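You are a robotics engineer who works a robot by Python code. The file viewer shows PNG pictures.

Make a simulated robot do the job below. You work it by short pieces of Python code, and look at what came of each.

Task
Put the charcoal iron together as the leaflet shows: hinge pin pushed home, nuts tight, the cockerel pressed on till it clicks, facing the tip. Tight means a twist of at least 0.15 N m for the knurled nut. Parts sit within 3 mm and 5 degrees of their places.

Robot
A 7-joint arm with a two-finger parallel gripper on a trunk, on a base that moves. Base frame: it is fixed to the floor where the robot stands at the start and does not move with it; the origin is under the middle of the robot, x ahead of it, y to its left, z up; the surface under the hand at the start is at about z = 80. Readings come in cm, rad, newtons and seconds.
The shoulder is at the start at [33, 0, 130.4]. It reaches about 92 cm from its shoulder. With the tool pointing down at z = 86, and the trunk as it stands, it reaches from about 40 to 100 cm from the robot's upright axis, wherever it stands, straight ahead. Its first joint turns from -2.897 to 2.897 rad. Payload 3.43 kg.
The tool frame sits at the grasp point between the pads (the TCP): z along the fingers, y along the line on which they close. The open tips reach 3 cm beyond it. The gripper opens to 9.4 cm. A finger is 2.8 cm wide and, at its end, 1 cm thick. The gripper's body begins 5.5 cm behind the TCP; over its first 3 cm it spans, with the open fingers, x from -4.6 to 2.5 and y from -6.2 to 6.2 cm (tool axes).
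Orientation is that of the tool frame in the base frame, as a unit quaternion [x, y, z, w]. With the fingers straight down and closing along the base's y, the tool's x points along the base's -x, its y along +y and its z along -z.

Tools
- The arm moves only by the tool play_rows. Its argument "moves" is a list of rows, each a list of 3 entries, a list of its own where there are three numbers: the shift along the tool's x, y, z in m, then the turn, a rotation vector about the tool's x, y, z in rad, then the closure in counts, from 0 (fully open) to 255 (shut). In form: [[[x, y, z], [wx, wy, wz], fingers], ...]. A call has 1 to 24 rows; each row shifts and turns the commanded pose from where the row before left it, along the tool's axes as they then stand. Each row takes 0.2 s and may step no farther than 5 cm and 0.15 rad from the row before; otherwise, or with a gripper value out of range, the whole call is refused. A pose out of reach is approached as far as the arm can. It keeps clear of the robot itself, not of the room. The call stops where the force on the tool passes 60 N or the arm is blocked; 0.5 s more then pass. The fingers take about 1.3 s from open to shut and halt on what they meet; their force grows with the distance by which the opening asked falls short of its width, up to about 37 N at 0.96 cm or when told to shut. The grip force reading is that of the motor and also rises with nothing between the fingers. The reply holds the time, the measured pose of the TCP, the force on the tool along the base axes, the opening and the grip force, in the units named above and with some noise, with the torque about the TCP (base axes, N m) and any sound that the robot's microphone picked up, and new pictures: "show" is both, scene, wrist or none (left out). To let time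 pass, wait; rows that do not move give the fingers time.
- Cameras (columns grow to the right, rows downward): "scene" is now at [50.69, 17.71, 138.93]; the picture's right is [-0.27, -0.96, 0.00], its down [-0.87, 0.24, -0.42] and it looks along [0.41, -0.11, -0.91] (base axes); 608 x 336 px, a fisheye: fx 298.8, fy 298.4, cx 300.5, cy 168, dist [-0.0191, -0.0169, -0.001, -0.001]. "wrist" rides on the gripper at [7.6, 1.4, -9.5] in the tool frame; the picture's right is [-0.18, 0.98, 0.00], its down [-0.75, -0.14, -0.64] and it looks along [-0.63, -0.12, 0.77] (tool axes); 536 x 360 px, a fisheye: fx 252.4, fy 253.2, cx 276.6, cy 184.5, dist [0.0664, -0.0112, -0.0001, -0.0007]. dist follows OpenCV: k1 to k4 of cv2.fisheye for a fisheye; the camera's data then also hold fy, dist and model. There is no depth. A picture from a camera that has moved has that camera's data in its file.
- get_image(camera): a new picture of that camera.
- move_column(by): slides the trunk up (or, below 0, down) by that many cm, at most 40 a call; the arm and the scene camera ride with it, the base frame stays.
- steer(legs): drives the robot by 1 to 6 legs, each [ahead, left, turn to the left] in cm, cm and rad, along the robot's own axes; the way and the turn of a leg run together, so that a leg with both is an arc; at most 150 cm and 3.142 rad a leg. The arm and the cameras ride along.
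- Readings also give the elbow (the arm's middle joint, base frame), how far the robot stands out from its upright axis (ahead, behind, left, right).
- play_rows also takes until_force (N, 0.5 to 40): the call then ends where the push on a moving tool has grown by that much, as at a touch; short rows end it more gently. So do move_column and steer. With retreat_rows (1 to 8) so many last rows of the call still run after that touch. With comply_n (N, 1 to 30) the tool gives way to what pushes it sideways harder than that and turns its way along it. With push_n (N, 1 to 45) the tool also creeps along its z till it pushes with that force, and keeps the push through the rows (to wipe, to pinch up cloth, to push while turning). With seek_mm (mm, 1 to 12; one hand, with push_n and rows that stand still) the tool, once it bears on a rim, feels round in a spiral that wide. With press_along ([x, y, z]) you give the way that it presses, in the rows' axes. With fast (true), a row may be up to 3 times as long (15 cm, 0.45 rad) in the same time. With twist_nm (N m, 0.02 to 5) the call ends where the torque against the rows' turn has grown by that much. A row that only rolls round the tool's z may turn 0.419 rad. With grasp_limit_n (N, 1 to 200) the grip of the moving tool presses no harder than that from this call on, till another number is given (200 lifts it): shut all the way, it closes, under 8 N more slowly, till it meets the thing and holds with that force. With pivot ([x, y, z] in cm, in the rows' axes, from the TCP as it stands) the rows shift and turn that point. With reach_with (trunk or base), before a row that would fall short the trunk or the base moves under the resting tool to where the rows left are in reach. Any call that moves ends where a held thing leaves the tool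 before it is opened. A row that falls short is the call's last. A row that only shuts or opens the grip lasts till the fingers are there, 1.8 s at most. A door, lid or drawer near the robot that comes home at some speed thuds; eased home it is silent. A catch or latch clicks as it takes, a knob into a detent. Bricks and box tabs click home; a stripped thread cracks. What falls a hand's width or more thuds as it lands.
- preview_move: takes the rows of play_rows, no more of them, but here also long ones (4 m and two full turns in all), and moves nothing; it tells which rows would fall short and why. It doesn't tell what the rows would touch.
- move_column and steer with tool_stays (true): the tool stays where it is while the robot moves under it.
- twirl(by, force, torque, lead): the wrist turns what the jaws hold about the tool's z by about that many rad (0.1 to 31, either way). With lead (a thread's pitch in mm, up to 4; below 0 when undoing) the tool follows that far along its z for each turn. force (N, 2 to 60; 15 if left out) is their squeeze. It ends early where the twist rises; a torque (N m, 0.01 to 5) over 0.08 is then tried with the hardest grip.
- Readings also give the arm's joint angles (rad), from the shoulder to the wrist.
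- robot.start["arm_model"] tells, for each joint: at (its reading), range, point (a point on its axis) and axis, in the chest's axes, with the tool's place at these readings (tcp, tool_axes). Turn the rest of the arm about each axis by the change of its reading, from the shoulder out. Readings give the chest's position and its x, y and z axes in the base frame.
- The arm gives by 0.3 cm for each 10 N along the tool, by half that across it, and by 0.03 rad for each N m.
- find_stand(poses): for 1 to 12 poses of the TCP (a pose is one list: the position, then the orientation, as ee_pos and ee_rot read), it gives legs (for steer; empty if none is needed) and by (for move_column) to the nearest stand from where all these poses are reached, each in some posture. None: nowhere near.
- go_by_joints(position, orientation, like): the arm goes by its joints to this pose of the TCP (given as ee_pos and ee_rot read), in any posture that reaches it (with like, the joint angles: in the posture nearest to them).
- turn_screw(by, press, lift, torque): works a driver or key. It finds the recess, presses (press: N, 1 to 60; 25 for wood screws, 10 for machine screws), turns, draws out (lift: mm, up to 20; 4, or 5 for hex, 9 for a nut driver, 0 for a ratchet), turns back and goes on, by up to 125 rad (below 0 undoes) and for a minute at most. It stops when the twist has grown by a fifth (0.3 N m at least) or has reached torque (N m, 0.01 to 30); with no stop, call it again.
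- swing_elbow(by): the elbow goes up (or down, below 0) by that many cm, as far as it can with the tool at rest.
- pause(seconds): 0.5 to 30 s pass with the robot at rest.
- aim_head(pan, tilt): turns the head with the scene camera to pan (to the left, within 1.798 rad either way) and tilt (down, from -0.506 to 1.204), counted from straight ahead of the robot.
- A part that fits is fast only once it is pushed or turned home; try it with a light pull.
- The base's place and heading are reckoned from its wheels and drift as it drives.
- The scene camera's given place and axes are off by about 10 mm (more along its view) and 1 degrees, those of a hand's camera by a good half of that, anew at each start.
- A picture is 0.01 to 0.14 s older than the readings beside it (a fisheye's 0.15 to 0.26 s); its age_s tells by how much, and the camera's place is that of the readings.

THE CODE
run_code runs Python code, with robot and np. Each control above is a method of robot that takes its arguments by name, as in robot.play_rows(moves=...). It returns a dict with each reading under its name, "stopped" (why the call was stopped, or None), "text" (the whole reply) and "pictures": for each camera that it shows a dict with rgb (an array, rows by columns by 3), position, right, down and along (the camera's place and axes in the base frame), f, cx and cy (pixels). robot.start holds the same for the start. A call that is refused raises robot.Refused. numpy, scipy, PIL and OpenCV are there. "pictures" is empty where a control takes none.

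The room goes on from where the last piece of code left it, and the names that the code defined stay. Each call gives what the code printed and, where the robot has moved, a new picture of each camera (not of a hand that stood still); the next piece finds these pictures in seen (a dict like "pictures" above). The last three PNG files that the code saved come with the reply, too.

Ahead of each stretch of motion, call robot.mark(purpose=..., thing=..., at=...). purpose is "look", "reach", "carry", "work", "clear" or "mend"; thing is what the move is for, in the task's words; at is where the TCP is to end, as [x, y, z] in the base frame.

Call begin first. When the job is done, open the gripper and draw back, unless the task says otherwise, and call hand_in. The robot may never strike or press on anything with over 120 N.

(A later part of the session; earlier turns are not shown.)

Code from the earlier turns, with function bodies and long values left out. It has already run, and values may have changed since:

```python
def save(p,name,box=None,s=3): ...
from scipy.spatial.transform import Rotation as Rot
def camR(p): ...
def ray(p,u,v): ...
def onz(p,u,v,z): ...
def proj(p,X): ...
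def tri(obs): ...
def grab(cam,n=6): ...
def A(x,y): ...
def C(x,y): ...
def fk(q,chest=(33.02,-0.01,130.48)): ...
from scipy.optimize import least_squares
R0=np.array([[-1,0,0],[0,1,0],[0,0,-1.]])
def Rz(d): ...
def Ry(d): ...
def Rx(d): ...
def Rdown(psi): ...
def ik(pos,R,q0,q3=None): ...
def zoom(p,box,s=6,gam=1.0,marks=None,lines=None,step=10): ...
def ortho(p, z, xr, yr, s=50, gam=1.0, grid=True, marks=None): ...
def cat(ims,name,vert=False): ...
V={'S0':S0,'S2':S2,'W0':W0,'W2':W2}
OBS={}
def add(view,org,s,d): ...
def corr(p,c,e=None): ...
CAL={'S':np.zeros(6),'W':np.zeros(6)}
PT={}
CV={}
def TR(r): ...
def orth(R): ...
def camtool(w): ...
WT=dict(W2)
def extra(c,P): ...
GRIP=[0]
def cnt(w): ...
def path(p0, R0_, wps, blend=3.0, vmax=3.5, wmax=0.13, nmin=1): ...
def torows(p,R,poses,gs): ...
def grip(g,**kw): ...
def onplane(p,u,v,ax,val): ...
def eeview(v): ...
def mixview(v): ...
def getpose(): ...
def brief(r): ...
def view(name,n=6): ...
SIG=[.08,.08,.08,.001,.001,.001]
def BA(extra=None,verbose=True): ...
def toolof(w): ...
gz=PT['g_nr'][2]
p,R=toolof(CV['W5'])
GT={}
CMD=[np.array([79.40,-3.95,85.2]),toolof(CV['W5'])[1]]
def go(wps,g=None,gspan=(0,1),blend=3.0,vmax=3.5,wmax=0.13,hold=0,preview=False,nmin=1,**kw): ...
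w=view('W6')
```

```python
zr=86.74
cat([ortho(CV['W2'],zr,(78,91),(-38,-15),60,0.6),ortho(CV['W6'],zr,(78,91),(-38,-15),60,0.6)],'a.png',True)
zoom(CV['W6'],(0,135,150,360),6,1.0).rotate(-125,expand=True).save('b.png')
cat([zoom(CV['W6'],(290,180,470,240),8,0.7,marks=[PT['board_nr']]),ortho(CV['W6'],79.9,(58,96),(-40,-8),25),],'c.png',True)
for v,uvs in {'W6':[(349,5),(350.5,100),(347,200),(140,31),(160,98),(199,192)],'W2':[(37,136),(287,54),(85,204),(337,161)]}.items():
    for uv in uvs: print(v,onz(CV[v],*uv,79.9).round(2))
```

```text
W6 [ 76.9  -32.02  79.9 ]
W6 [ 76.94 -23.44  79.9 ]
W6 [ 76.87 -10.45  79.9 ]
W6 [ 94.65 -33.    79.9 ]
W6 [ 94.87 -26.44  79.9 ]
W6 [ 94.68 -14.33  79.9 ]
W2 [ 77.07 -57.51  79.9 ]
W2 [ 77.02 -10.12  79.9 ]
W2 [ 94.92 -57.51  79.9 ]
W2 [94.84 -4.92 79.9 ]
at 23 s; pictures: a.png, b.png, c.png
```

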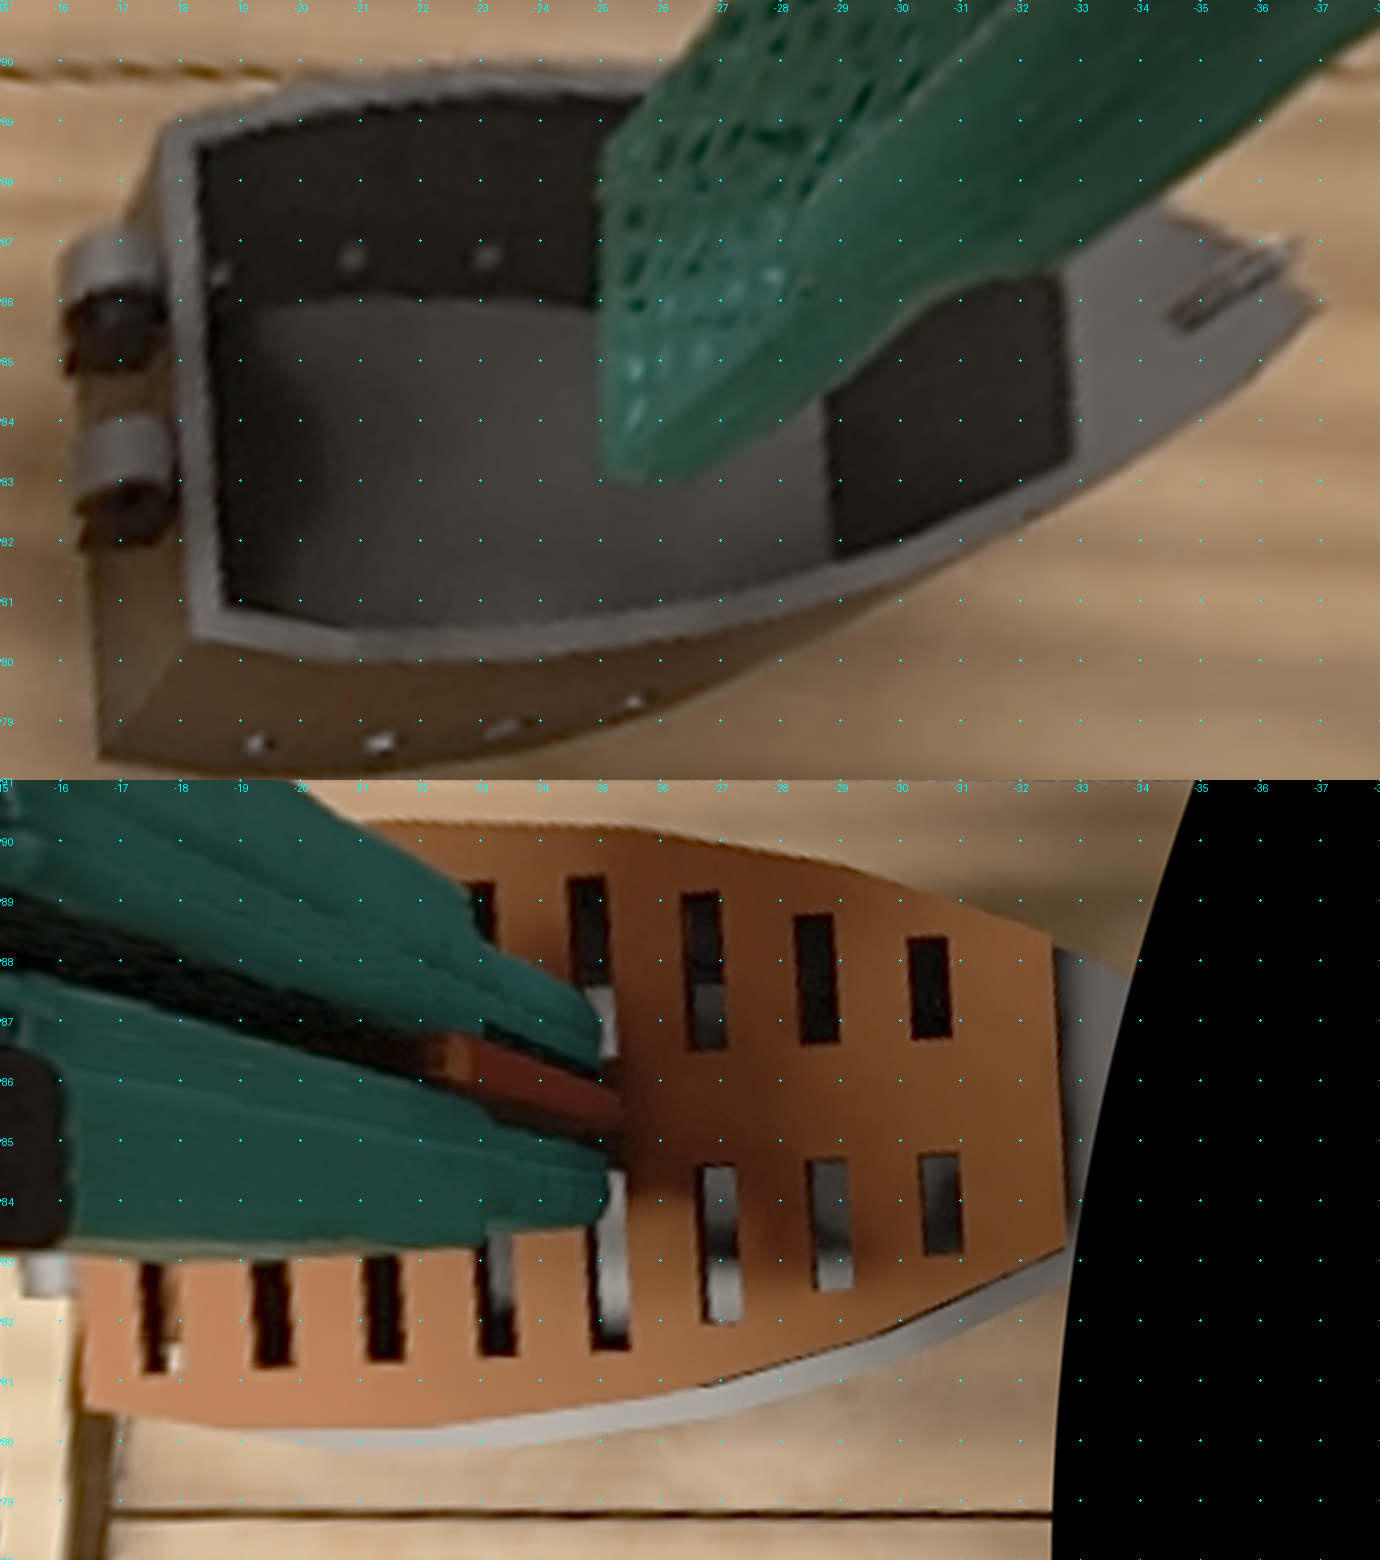

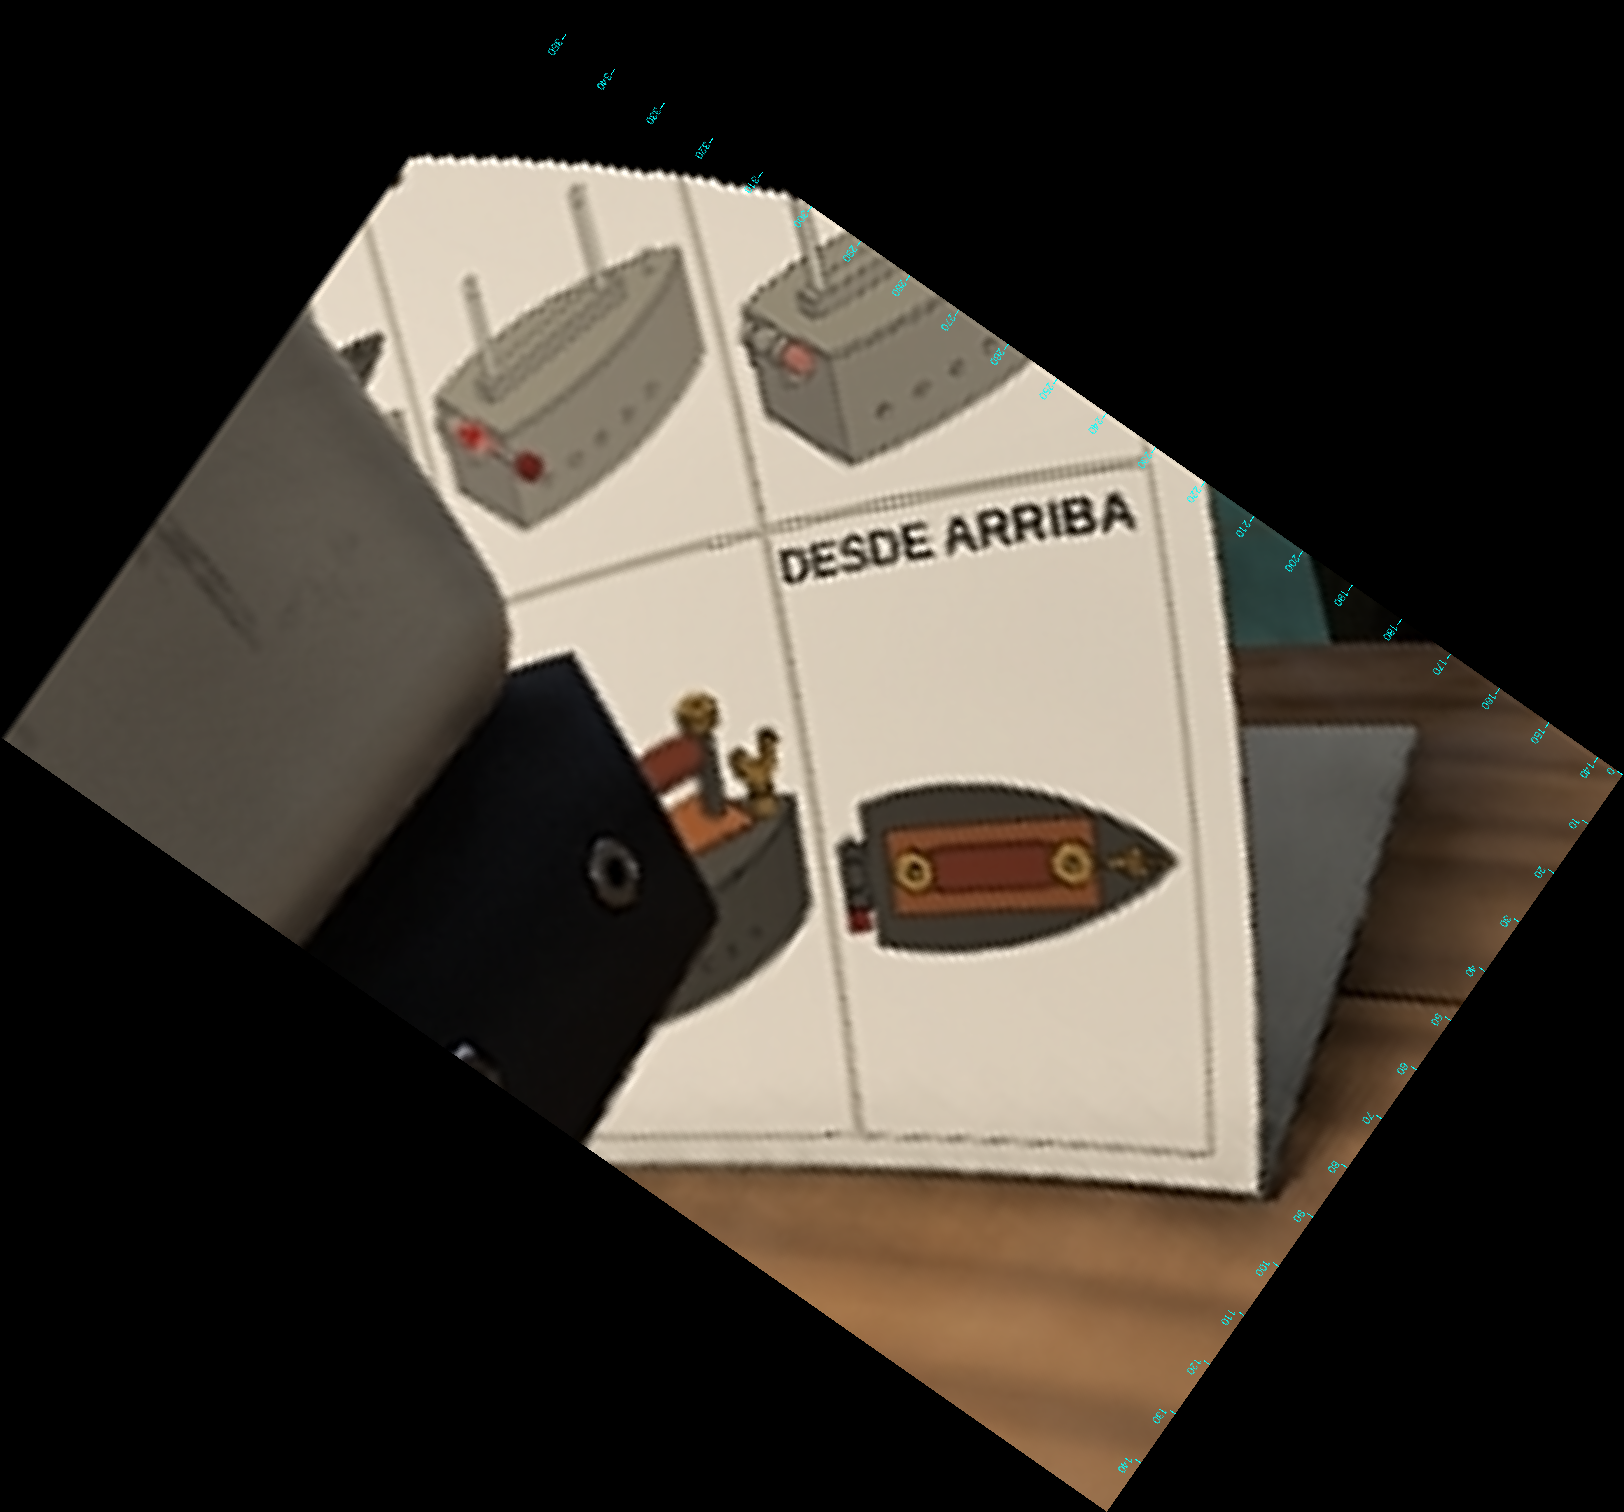

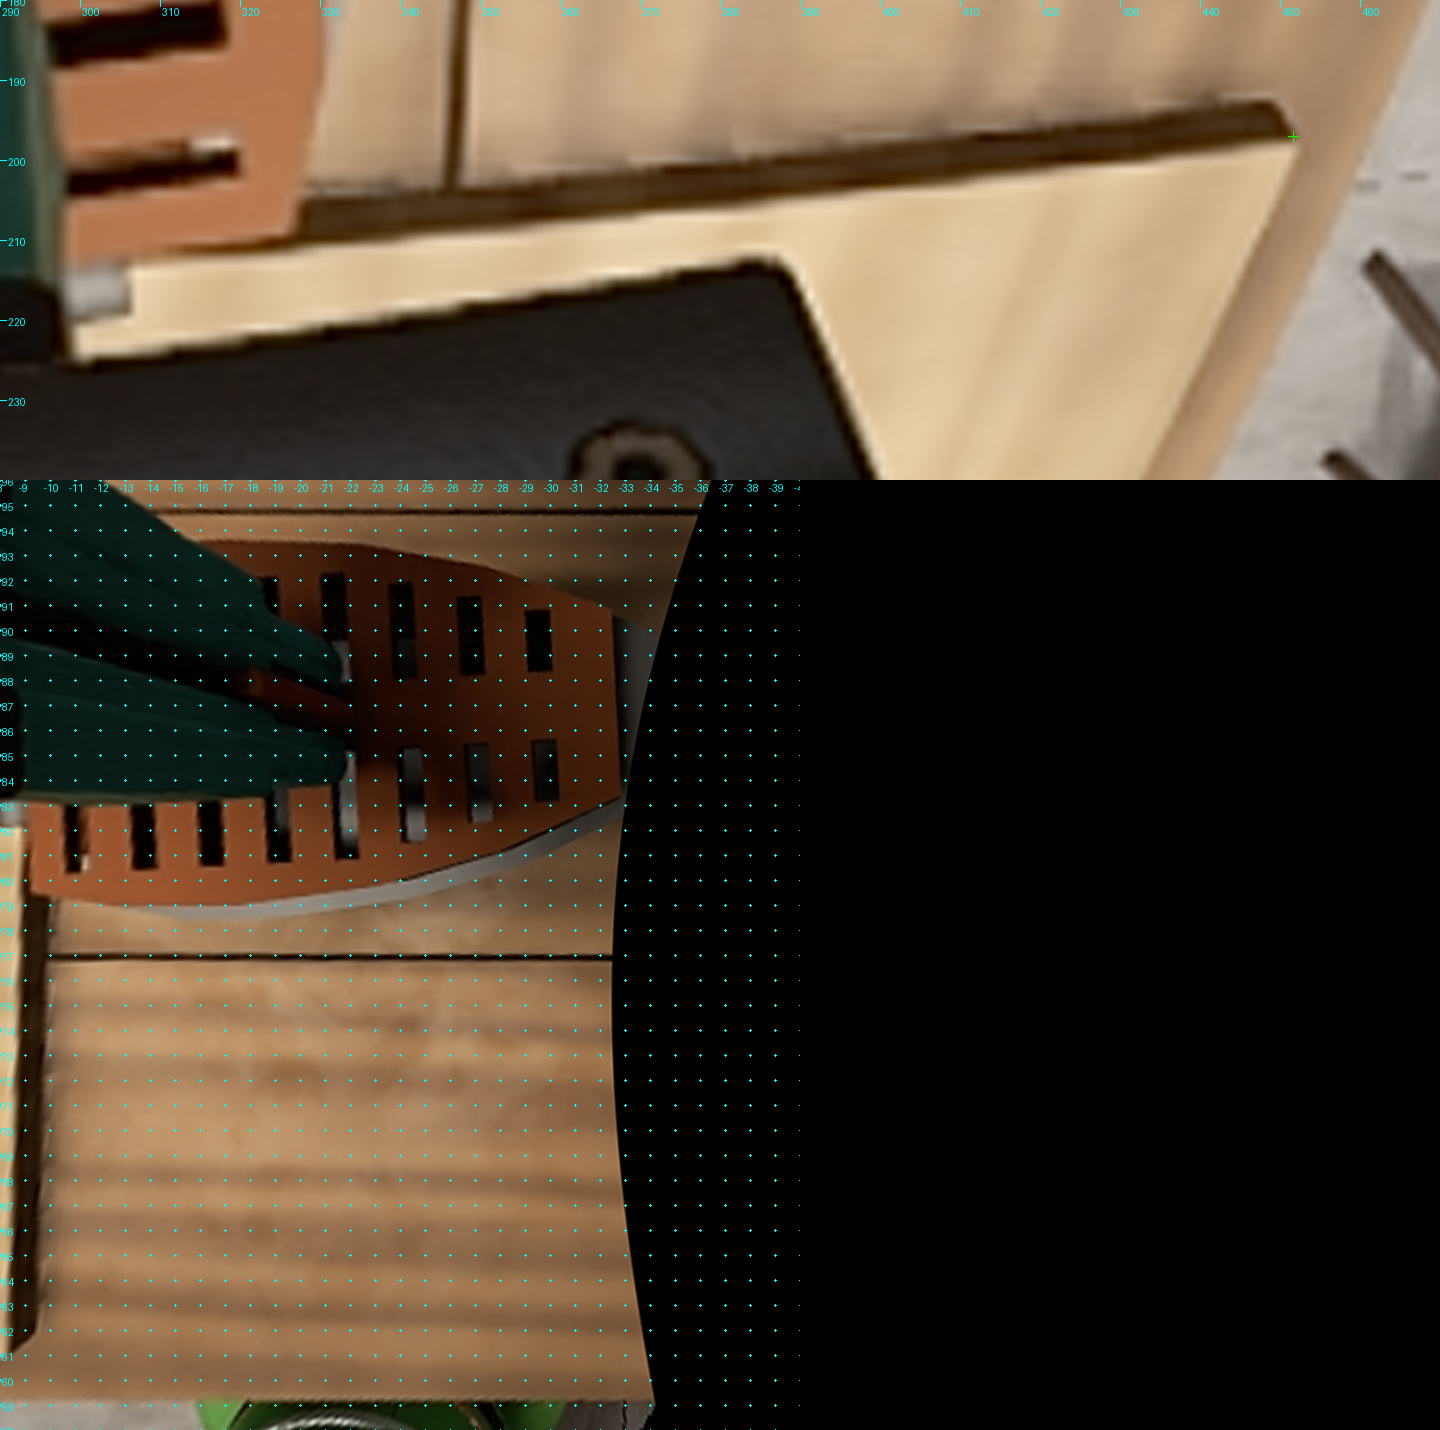

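```python
add('W6',(290,180),8,{'board_nr':(1301,142)})
robot.mark(purpose='carry',thing='grate',at=[85.06,-24.96,85.3])
r=go([([85.06,-24.96,91.4],Rdown(93.7)),([85.06,-24.96,85.0],Rdown(93.7))],vmax=0.6,blend=0.3,until_force=5)
```

```text
t 24.4 stop stopped in row 6: the force on the tool changed by as much as was asked; the commanded pose now lies on the row's line, as far along as the tool got | tcp [ 84.87 -24.96  90.36] ee [84.88, -25.0, 90.34] zyx [93.56  0.26  0.1 ] F [2.0, 0.2, -2.0] None T [-0.02, -0.07, 0.09] open 0.99 36.9 q [1.033, 1.517, -2.068, 1.522, 1.531, -1.075, -1.119]
   >> stopped in row 6: the force on the tool changed by as much as was asked; the commanded pose now lies on the row's line, as far along as the tool got
at 24 s; pictures: scene, wrist
```

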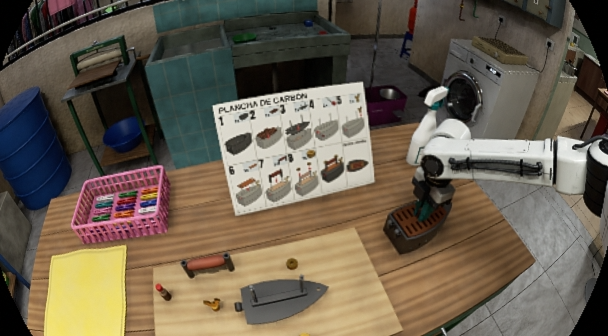

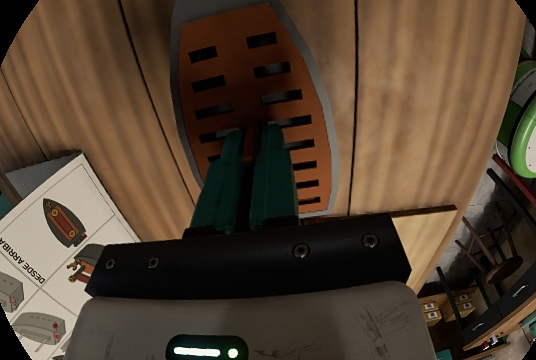

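```python
w=view('W7');zoom(w,(160,0,360,230),6,0.5).save('a.png')
ortho(w,86.85,(78,91),(-35,-16),80,0.5).save('b.png')
```

```text
at 24 s; pictures: a.png, b.png
```

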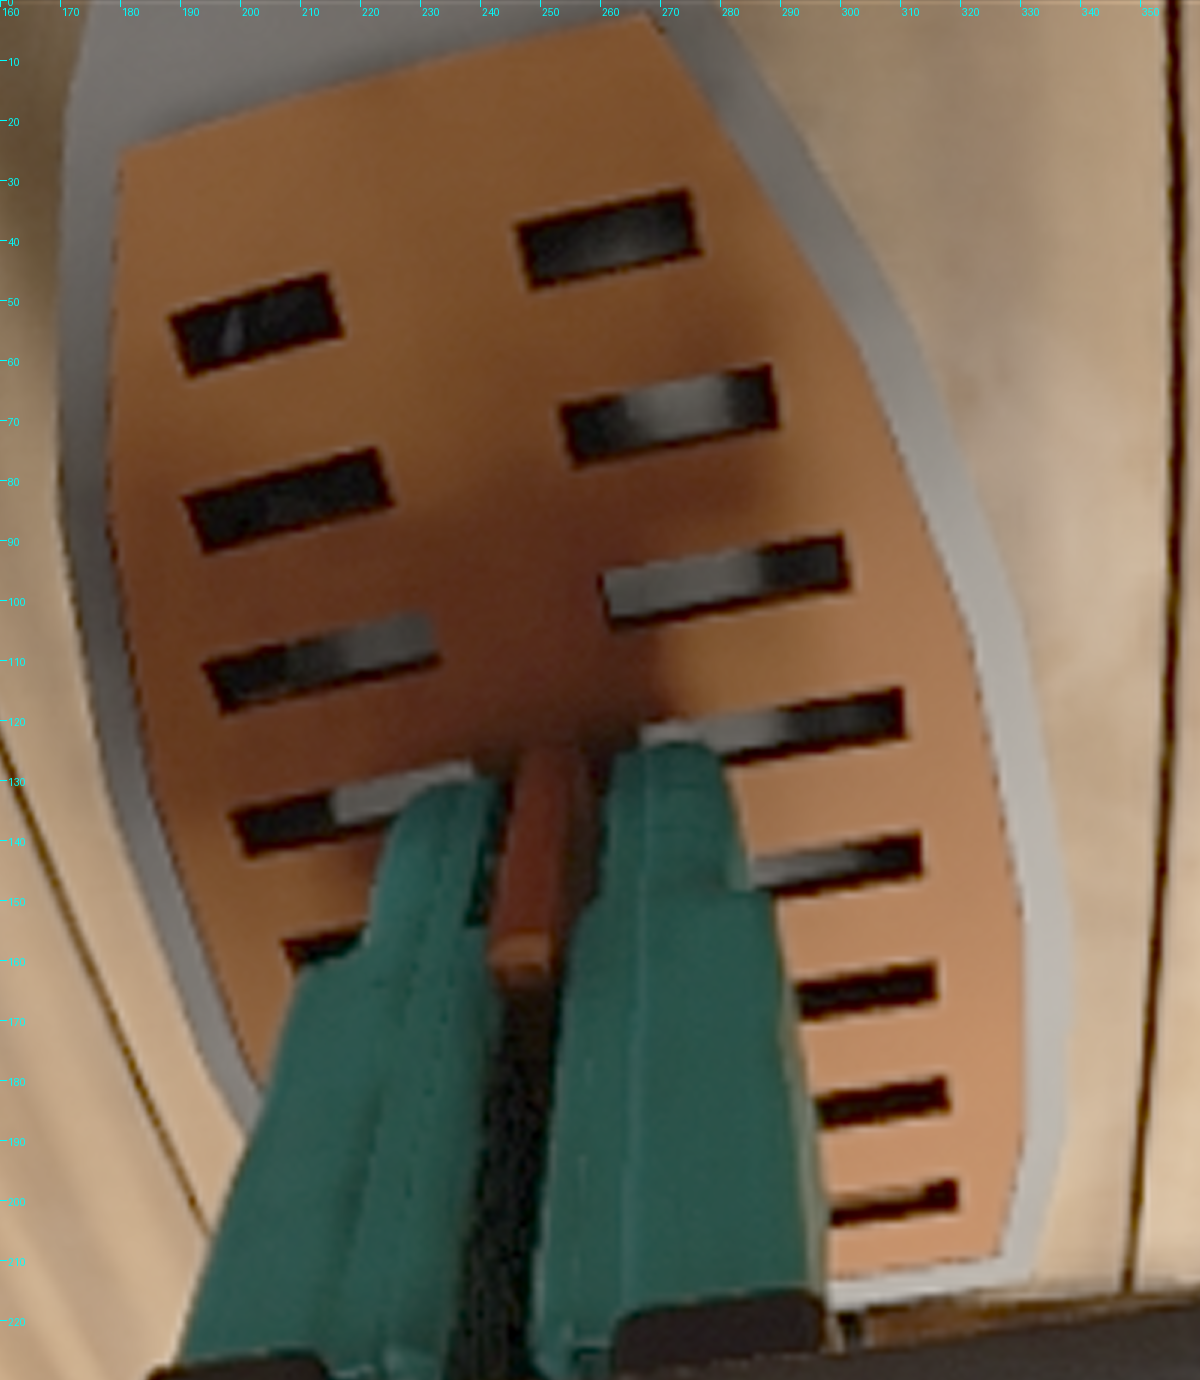

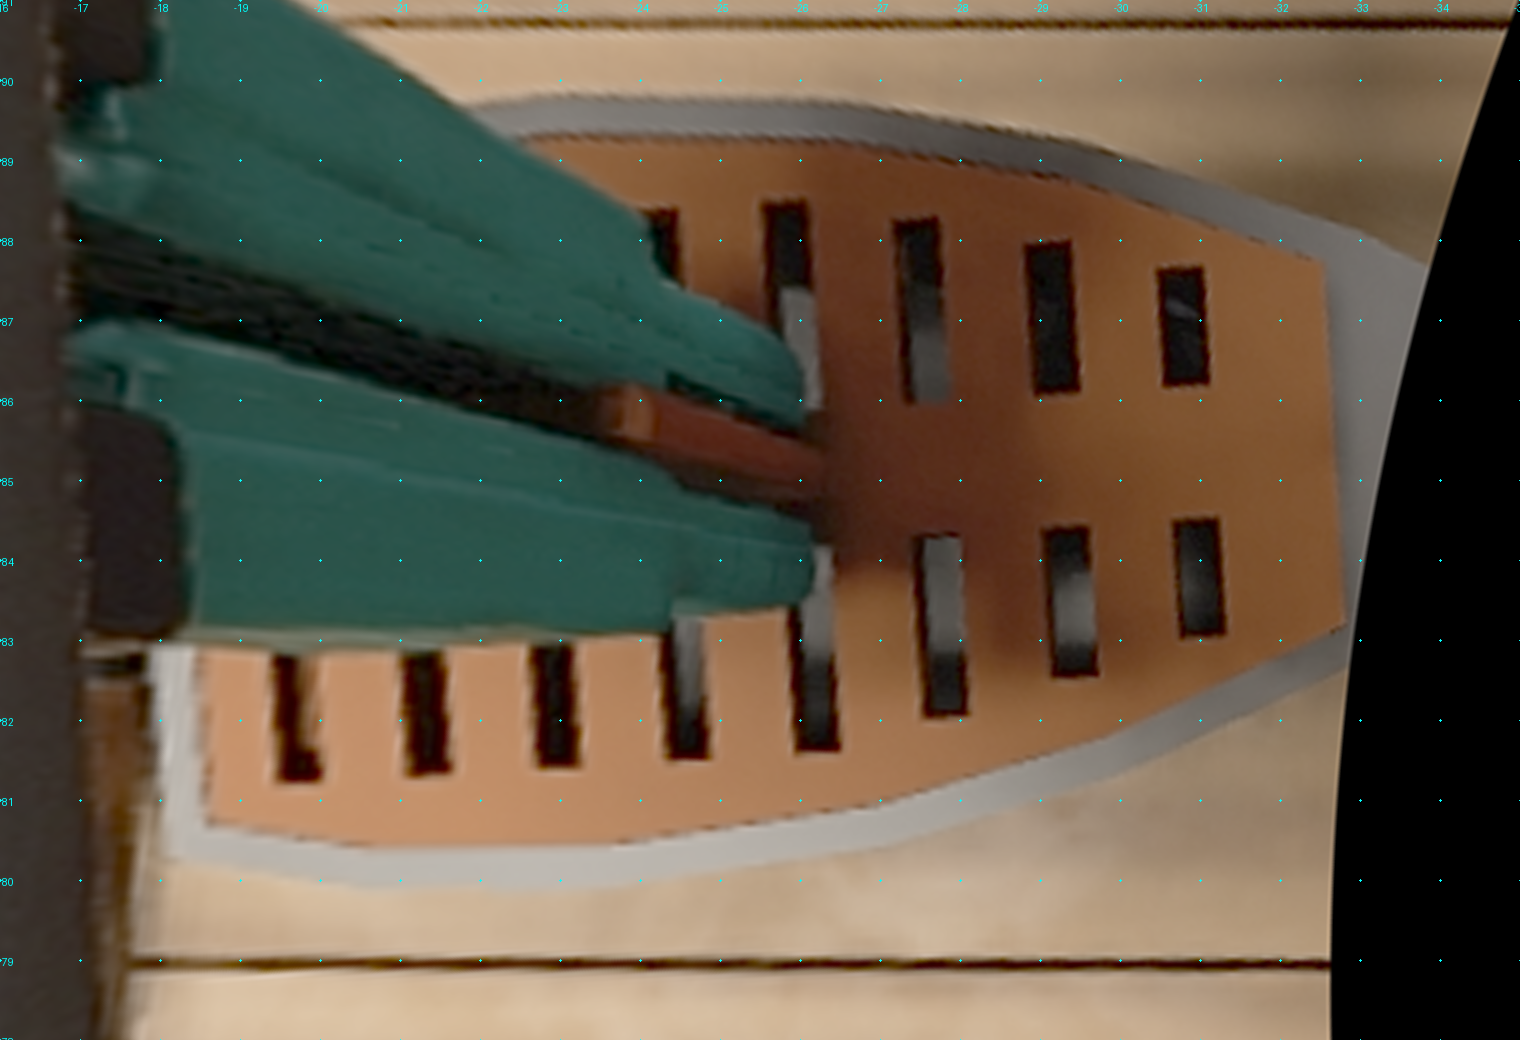

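```python
CMD[:]=[np.array([85.06,-24.96,90.35]),Rdown(93.7)]
r=go([([85.15,-24.88,90.3],Rdown(93.7)),([85.15,-24.88,85.0],Rdown(93.7))],vmax=0.5,blend=0.02,until_force=7)
```

```text
t 25.7 stop stopped in row 4: the force on the tool changed by as much as was asked; the commanded pose now lies on the row's line, as far along as the tool got | tcp [ 84.97 -24.94  90.29] ee [84.96, -24.96, 90.38] zyx [93.53  0.54 -0.03] F [0.4, 0.0, -0.5] None T [-0.17, -0.07, 0.06] open 0.99 36.9 q [1.031, 1.513, -2.066, 1.52, 1.524, -1.077, -1.115]
   >> stopped in row 4: the force on the tool changed by as much as was asked; the commanded pose now lies on the row's line, as far along as the tool got
at 26 s; pictures: scene, wrist
```

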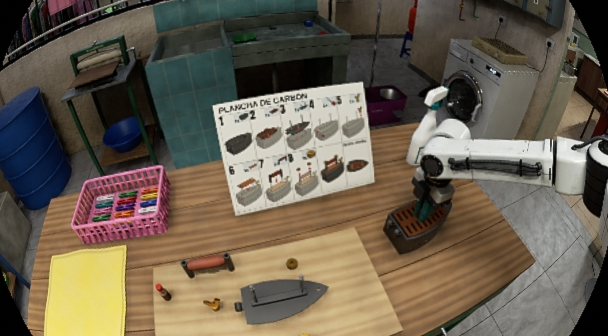

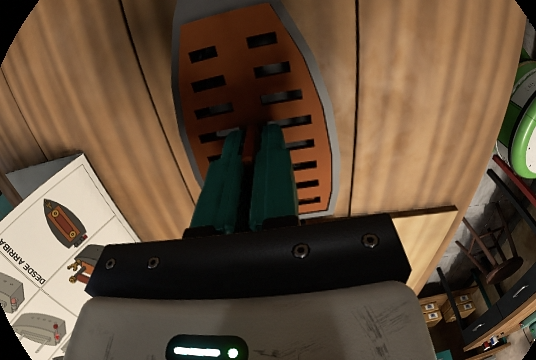

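```python
w=view('W8');cat([zoom(CV['W7'],(165,0,345,225),4.5,0.5),zoom(w,(165,0,345,225),4.5,0.5)],'a.png')
ortho(w,86.74,(78,91),(-35,-16),80,0.5).save('b.png')
```

```text
at 26 s; pictures: a.png, b.png
```

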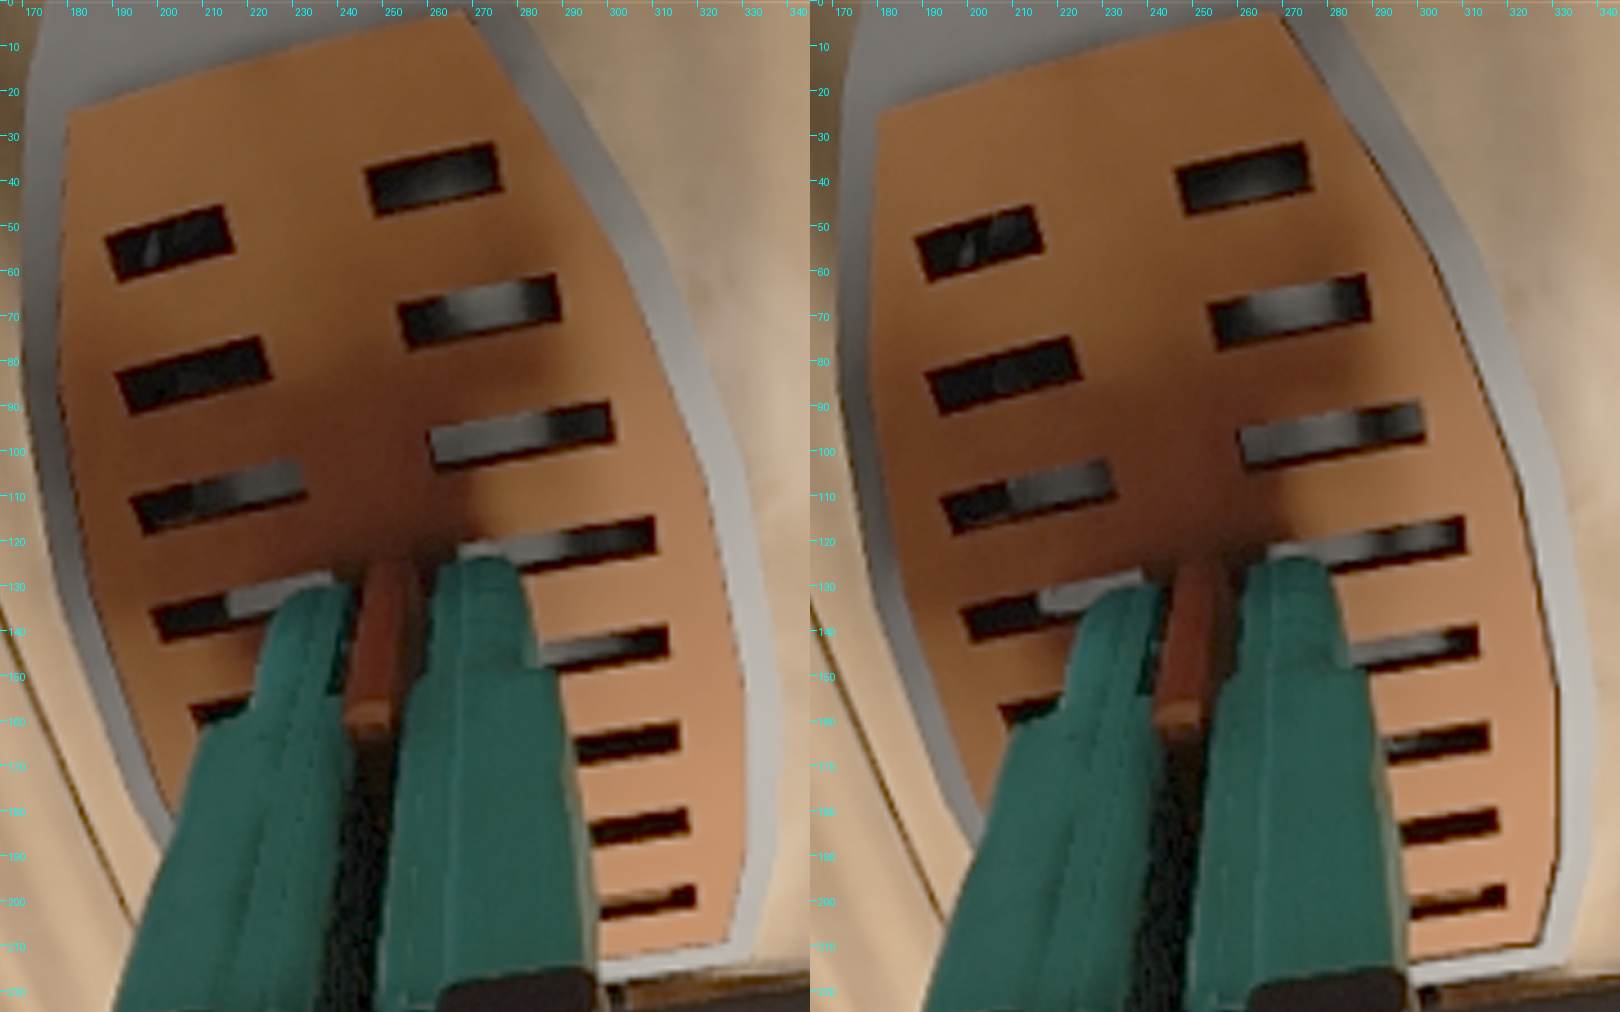

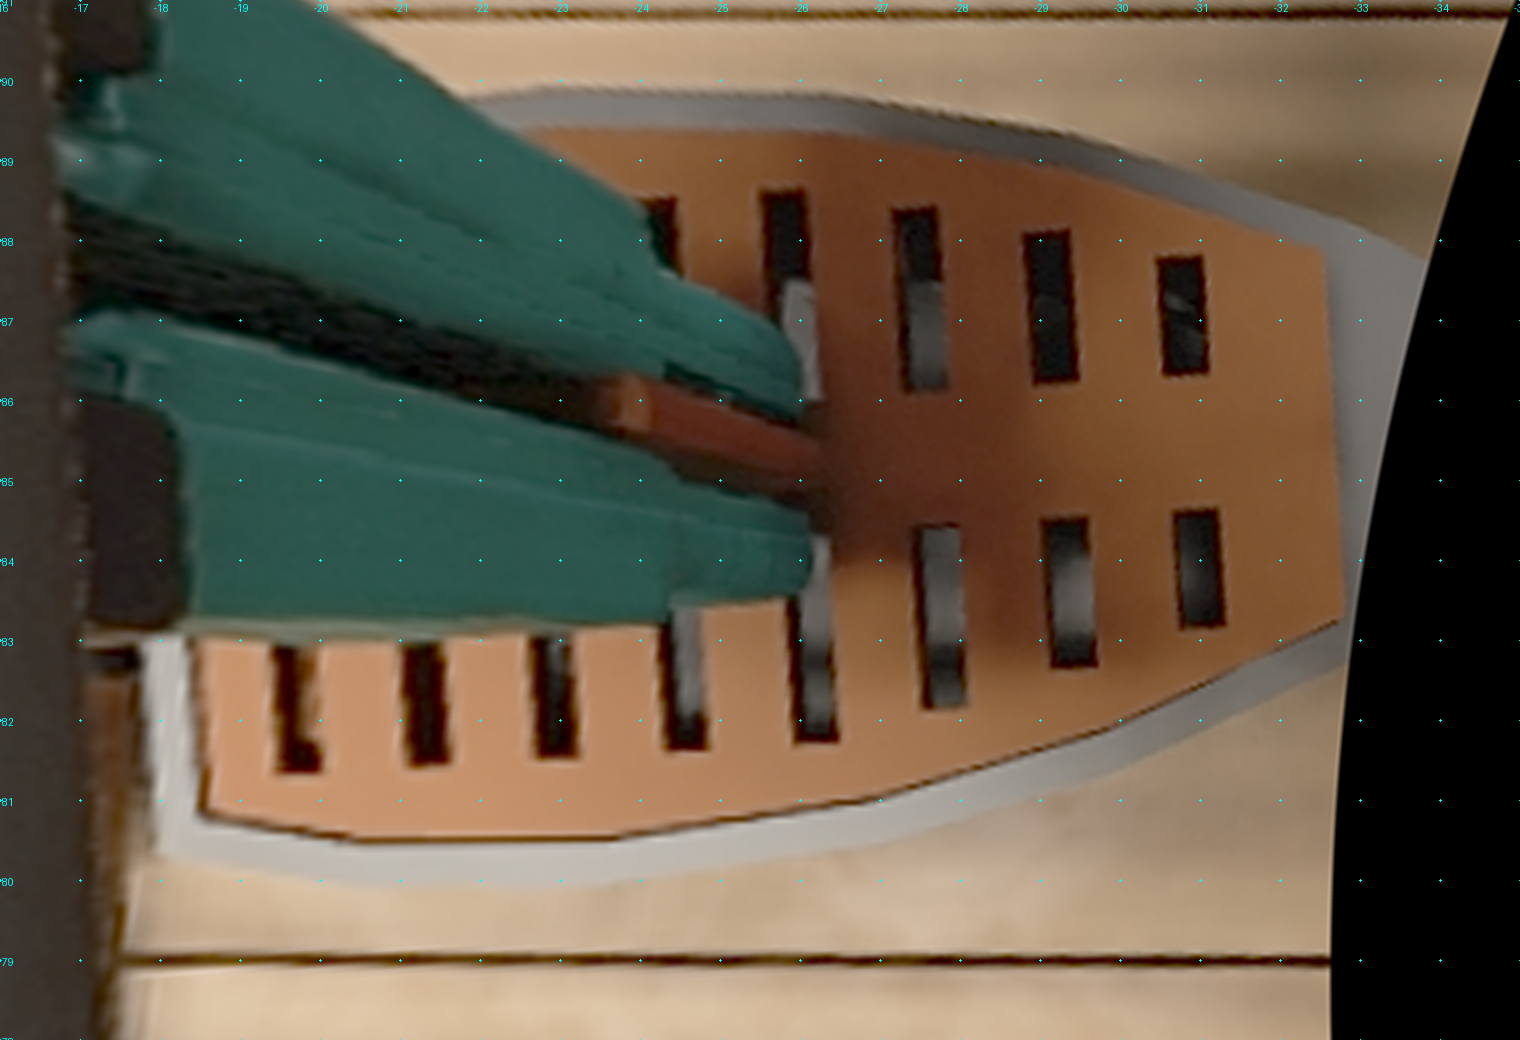

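```python
CMD[:]=[np.array([85.15,-24.88,90.3]),Rdown(93.7)]
r=go([([85.13,-24.72,90.4],Rdown(93.7)),([85.13,-24.72,85.0],Rdown(93.7))],vmax=0.4,blend=0.02,until_force=7)
```

```text
t 29.1 stop None | tcp [ 85.09 -24.84  85.16] ee [85.06, -24.85, 85.17] zyx [93.52 -0.19 -0.15] F [-0.4, 0.9, 1.1] None T [0.25, 0.03, 0.07] open 0.99 37.3 q [0.997, 1.421, -2.101, 1.415, 1.492, -1.023, -1.152]
   rows 16 meas-cmd [-0.04 -0.12  0.16]
at 29 s; pictures: scene, wrist
```

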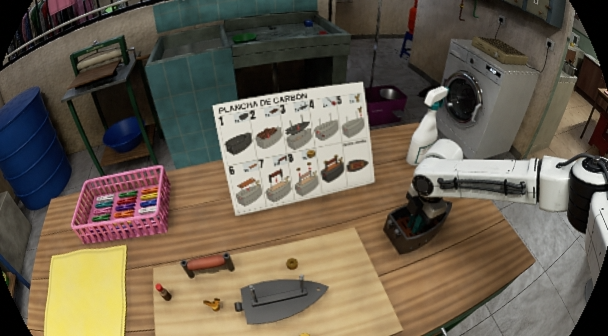

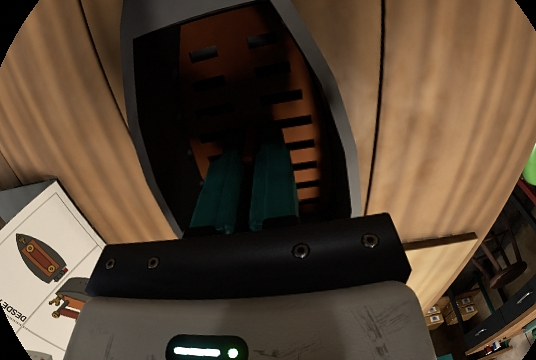

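```python
w=view('W9')
robot.mark(purpose='clear',thing='grate',at=[85.0,-24.8,97])
r=grip(cnt(3.2))
r=go([([85.1,-24.8,92],Rdown(93.5)),([85.0,-24.8,97],Rdown(93.5))],g=cnt(4.5),gspan=(0.6,1),hold=1)
w=view('W10');zoom(w,(160,0,350,230),6,0.5,marks=[PT[k] for k in PT if k[0] in 'bpl']).save('a.png')
cat([ortho(CV['W9'],86.74,(78,91),(-38,-15),60,0.5),ortho(w,86.74,(78,91),(-38,-15),60,0.5)],'b.png',True)
```

```text
t 30.4 stop None | tcp [ 85.14 -24.84  85.16] ee [85.1, -24.85, 85.17] zyx [93.51 -0.18 -0.12] F [1.2, 0.3, 1.4] [-0.4, 0.06, 0.37] T [0.0, 0.01, 0.0] open 3.2 0.0 q [0.995, 1.421, -2.1, 1.414, 1.492, -1.025, -1.152]
t 31.9 stop None | tcp [ 85.01 -25.12  96.83] ee [84.98, -25.08, 96.84] zyx [93.08  0.32 -0.24] F [-0.4, -0.2, -0.7] None T [0.0, 0.01, -0.01] open 4.5 0.0 q [1.075, 1.614, -1.993, 1.611, 1.593, -1.147, -1.103]
   rows 7 meas-cmd [ 0.01 -0.32 -0.17]
at 32 s; pictures: scene, wrist, a.png, b.png
```

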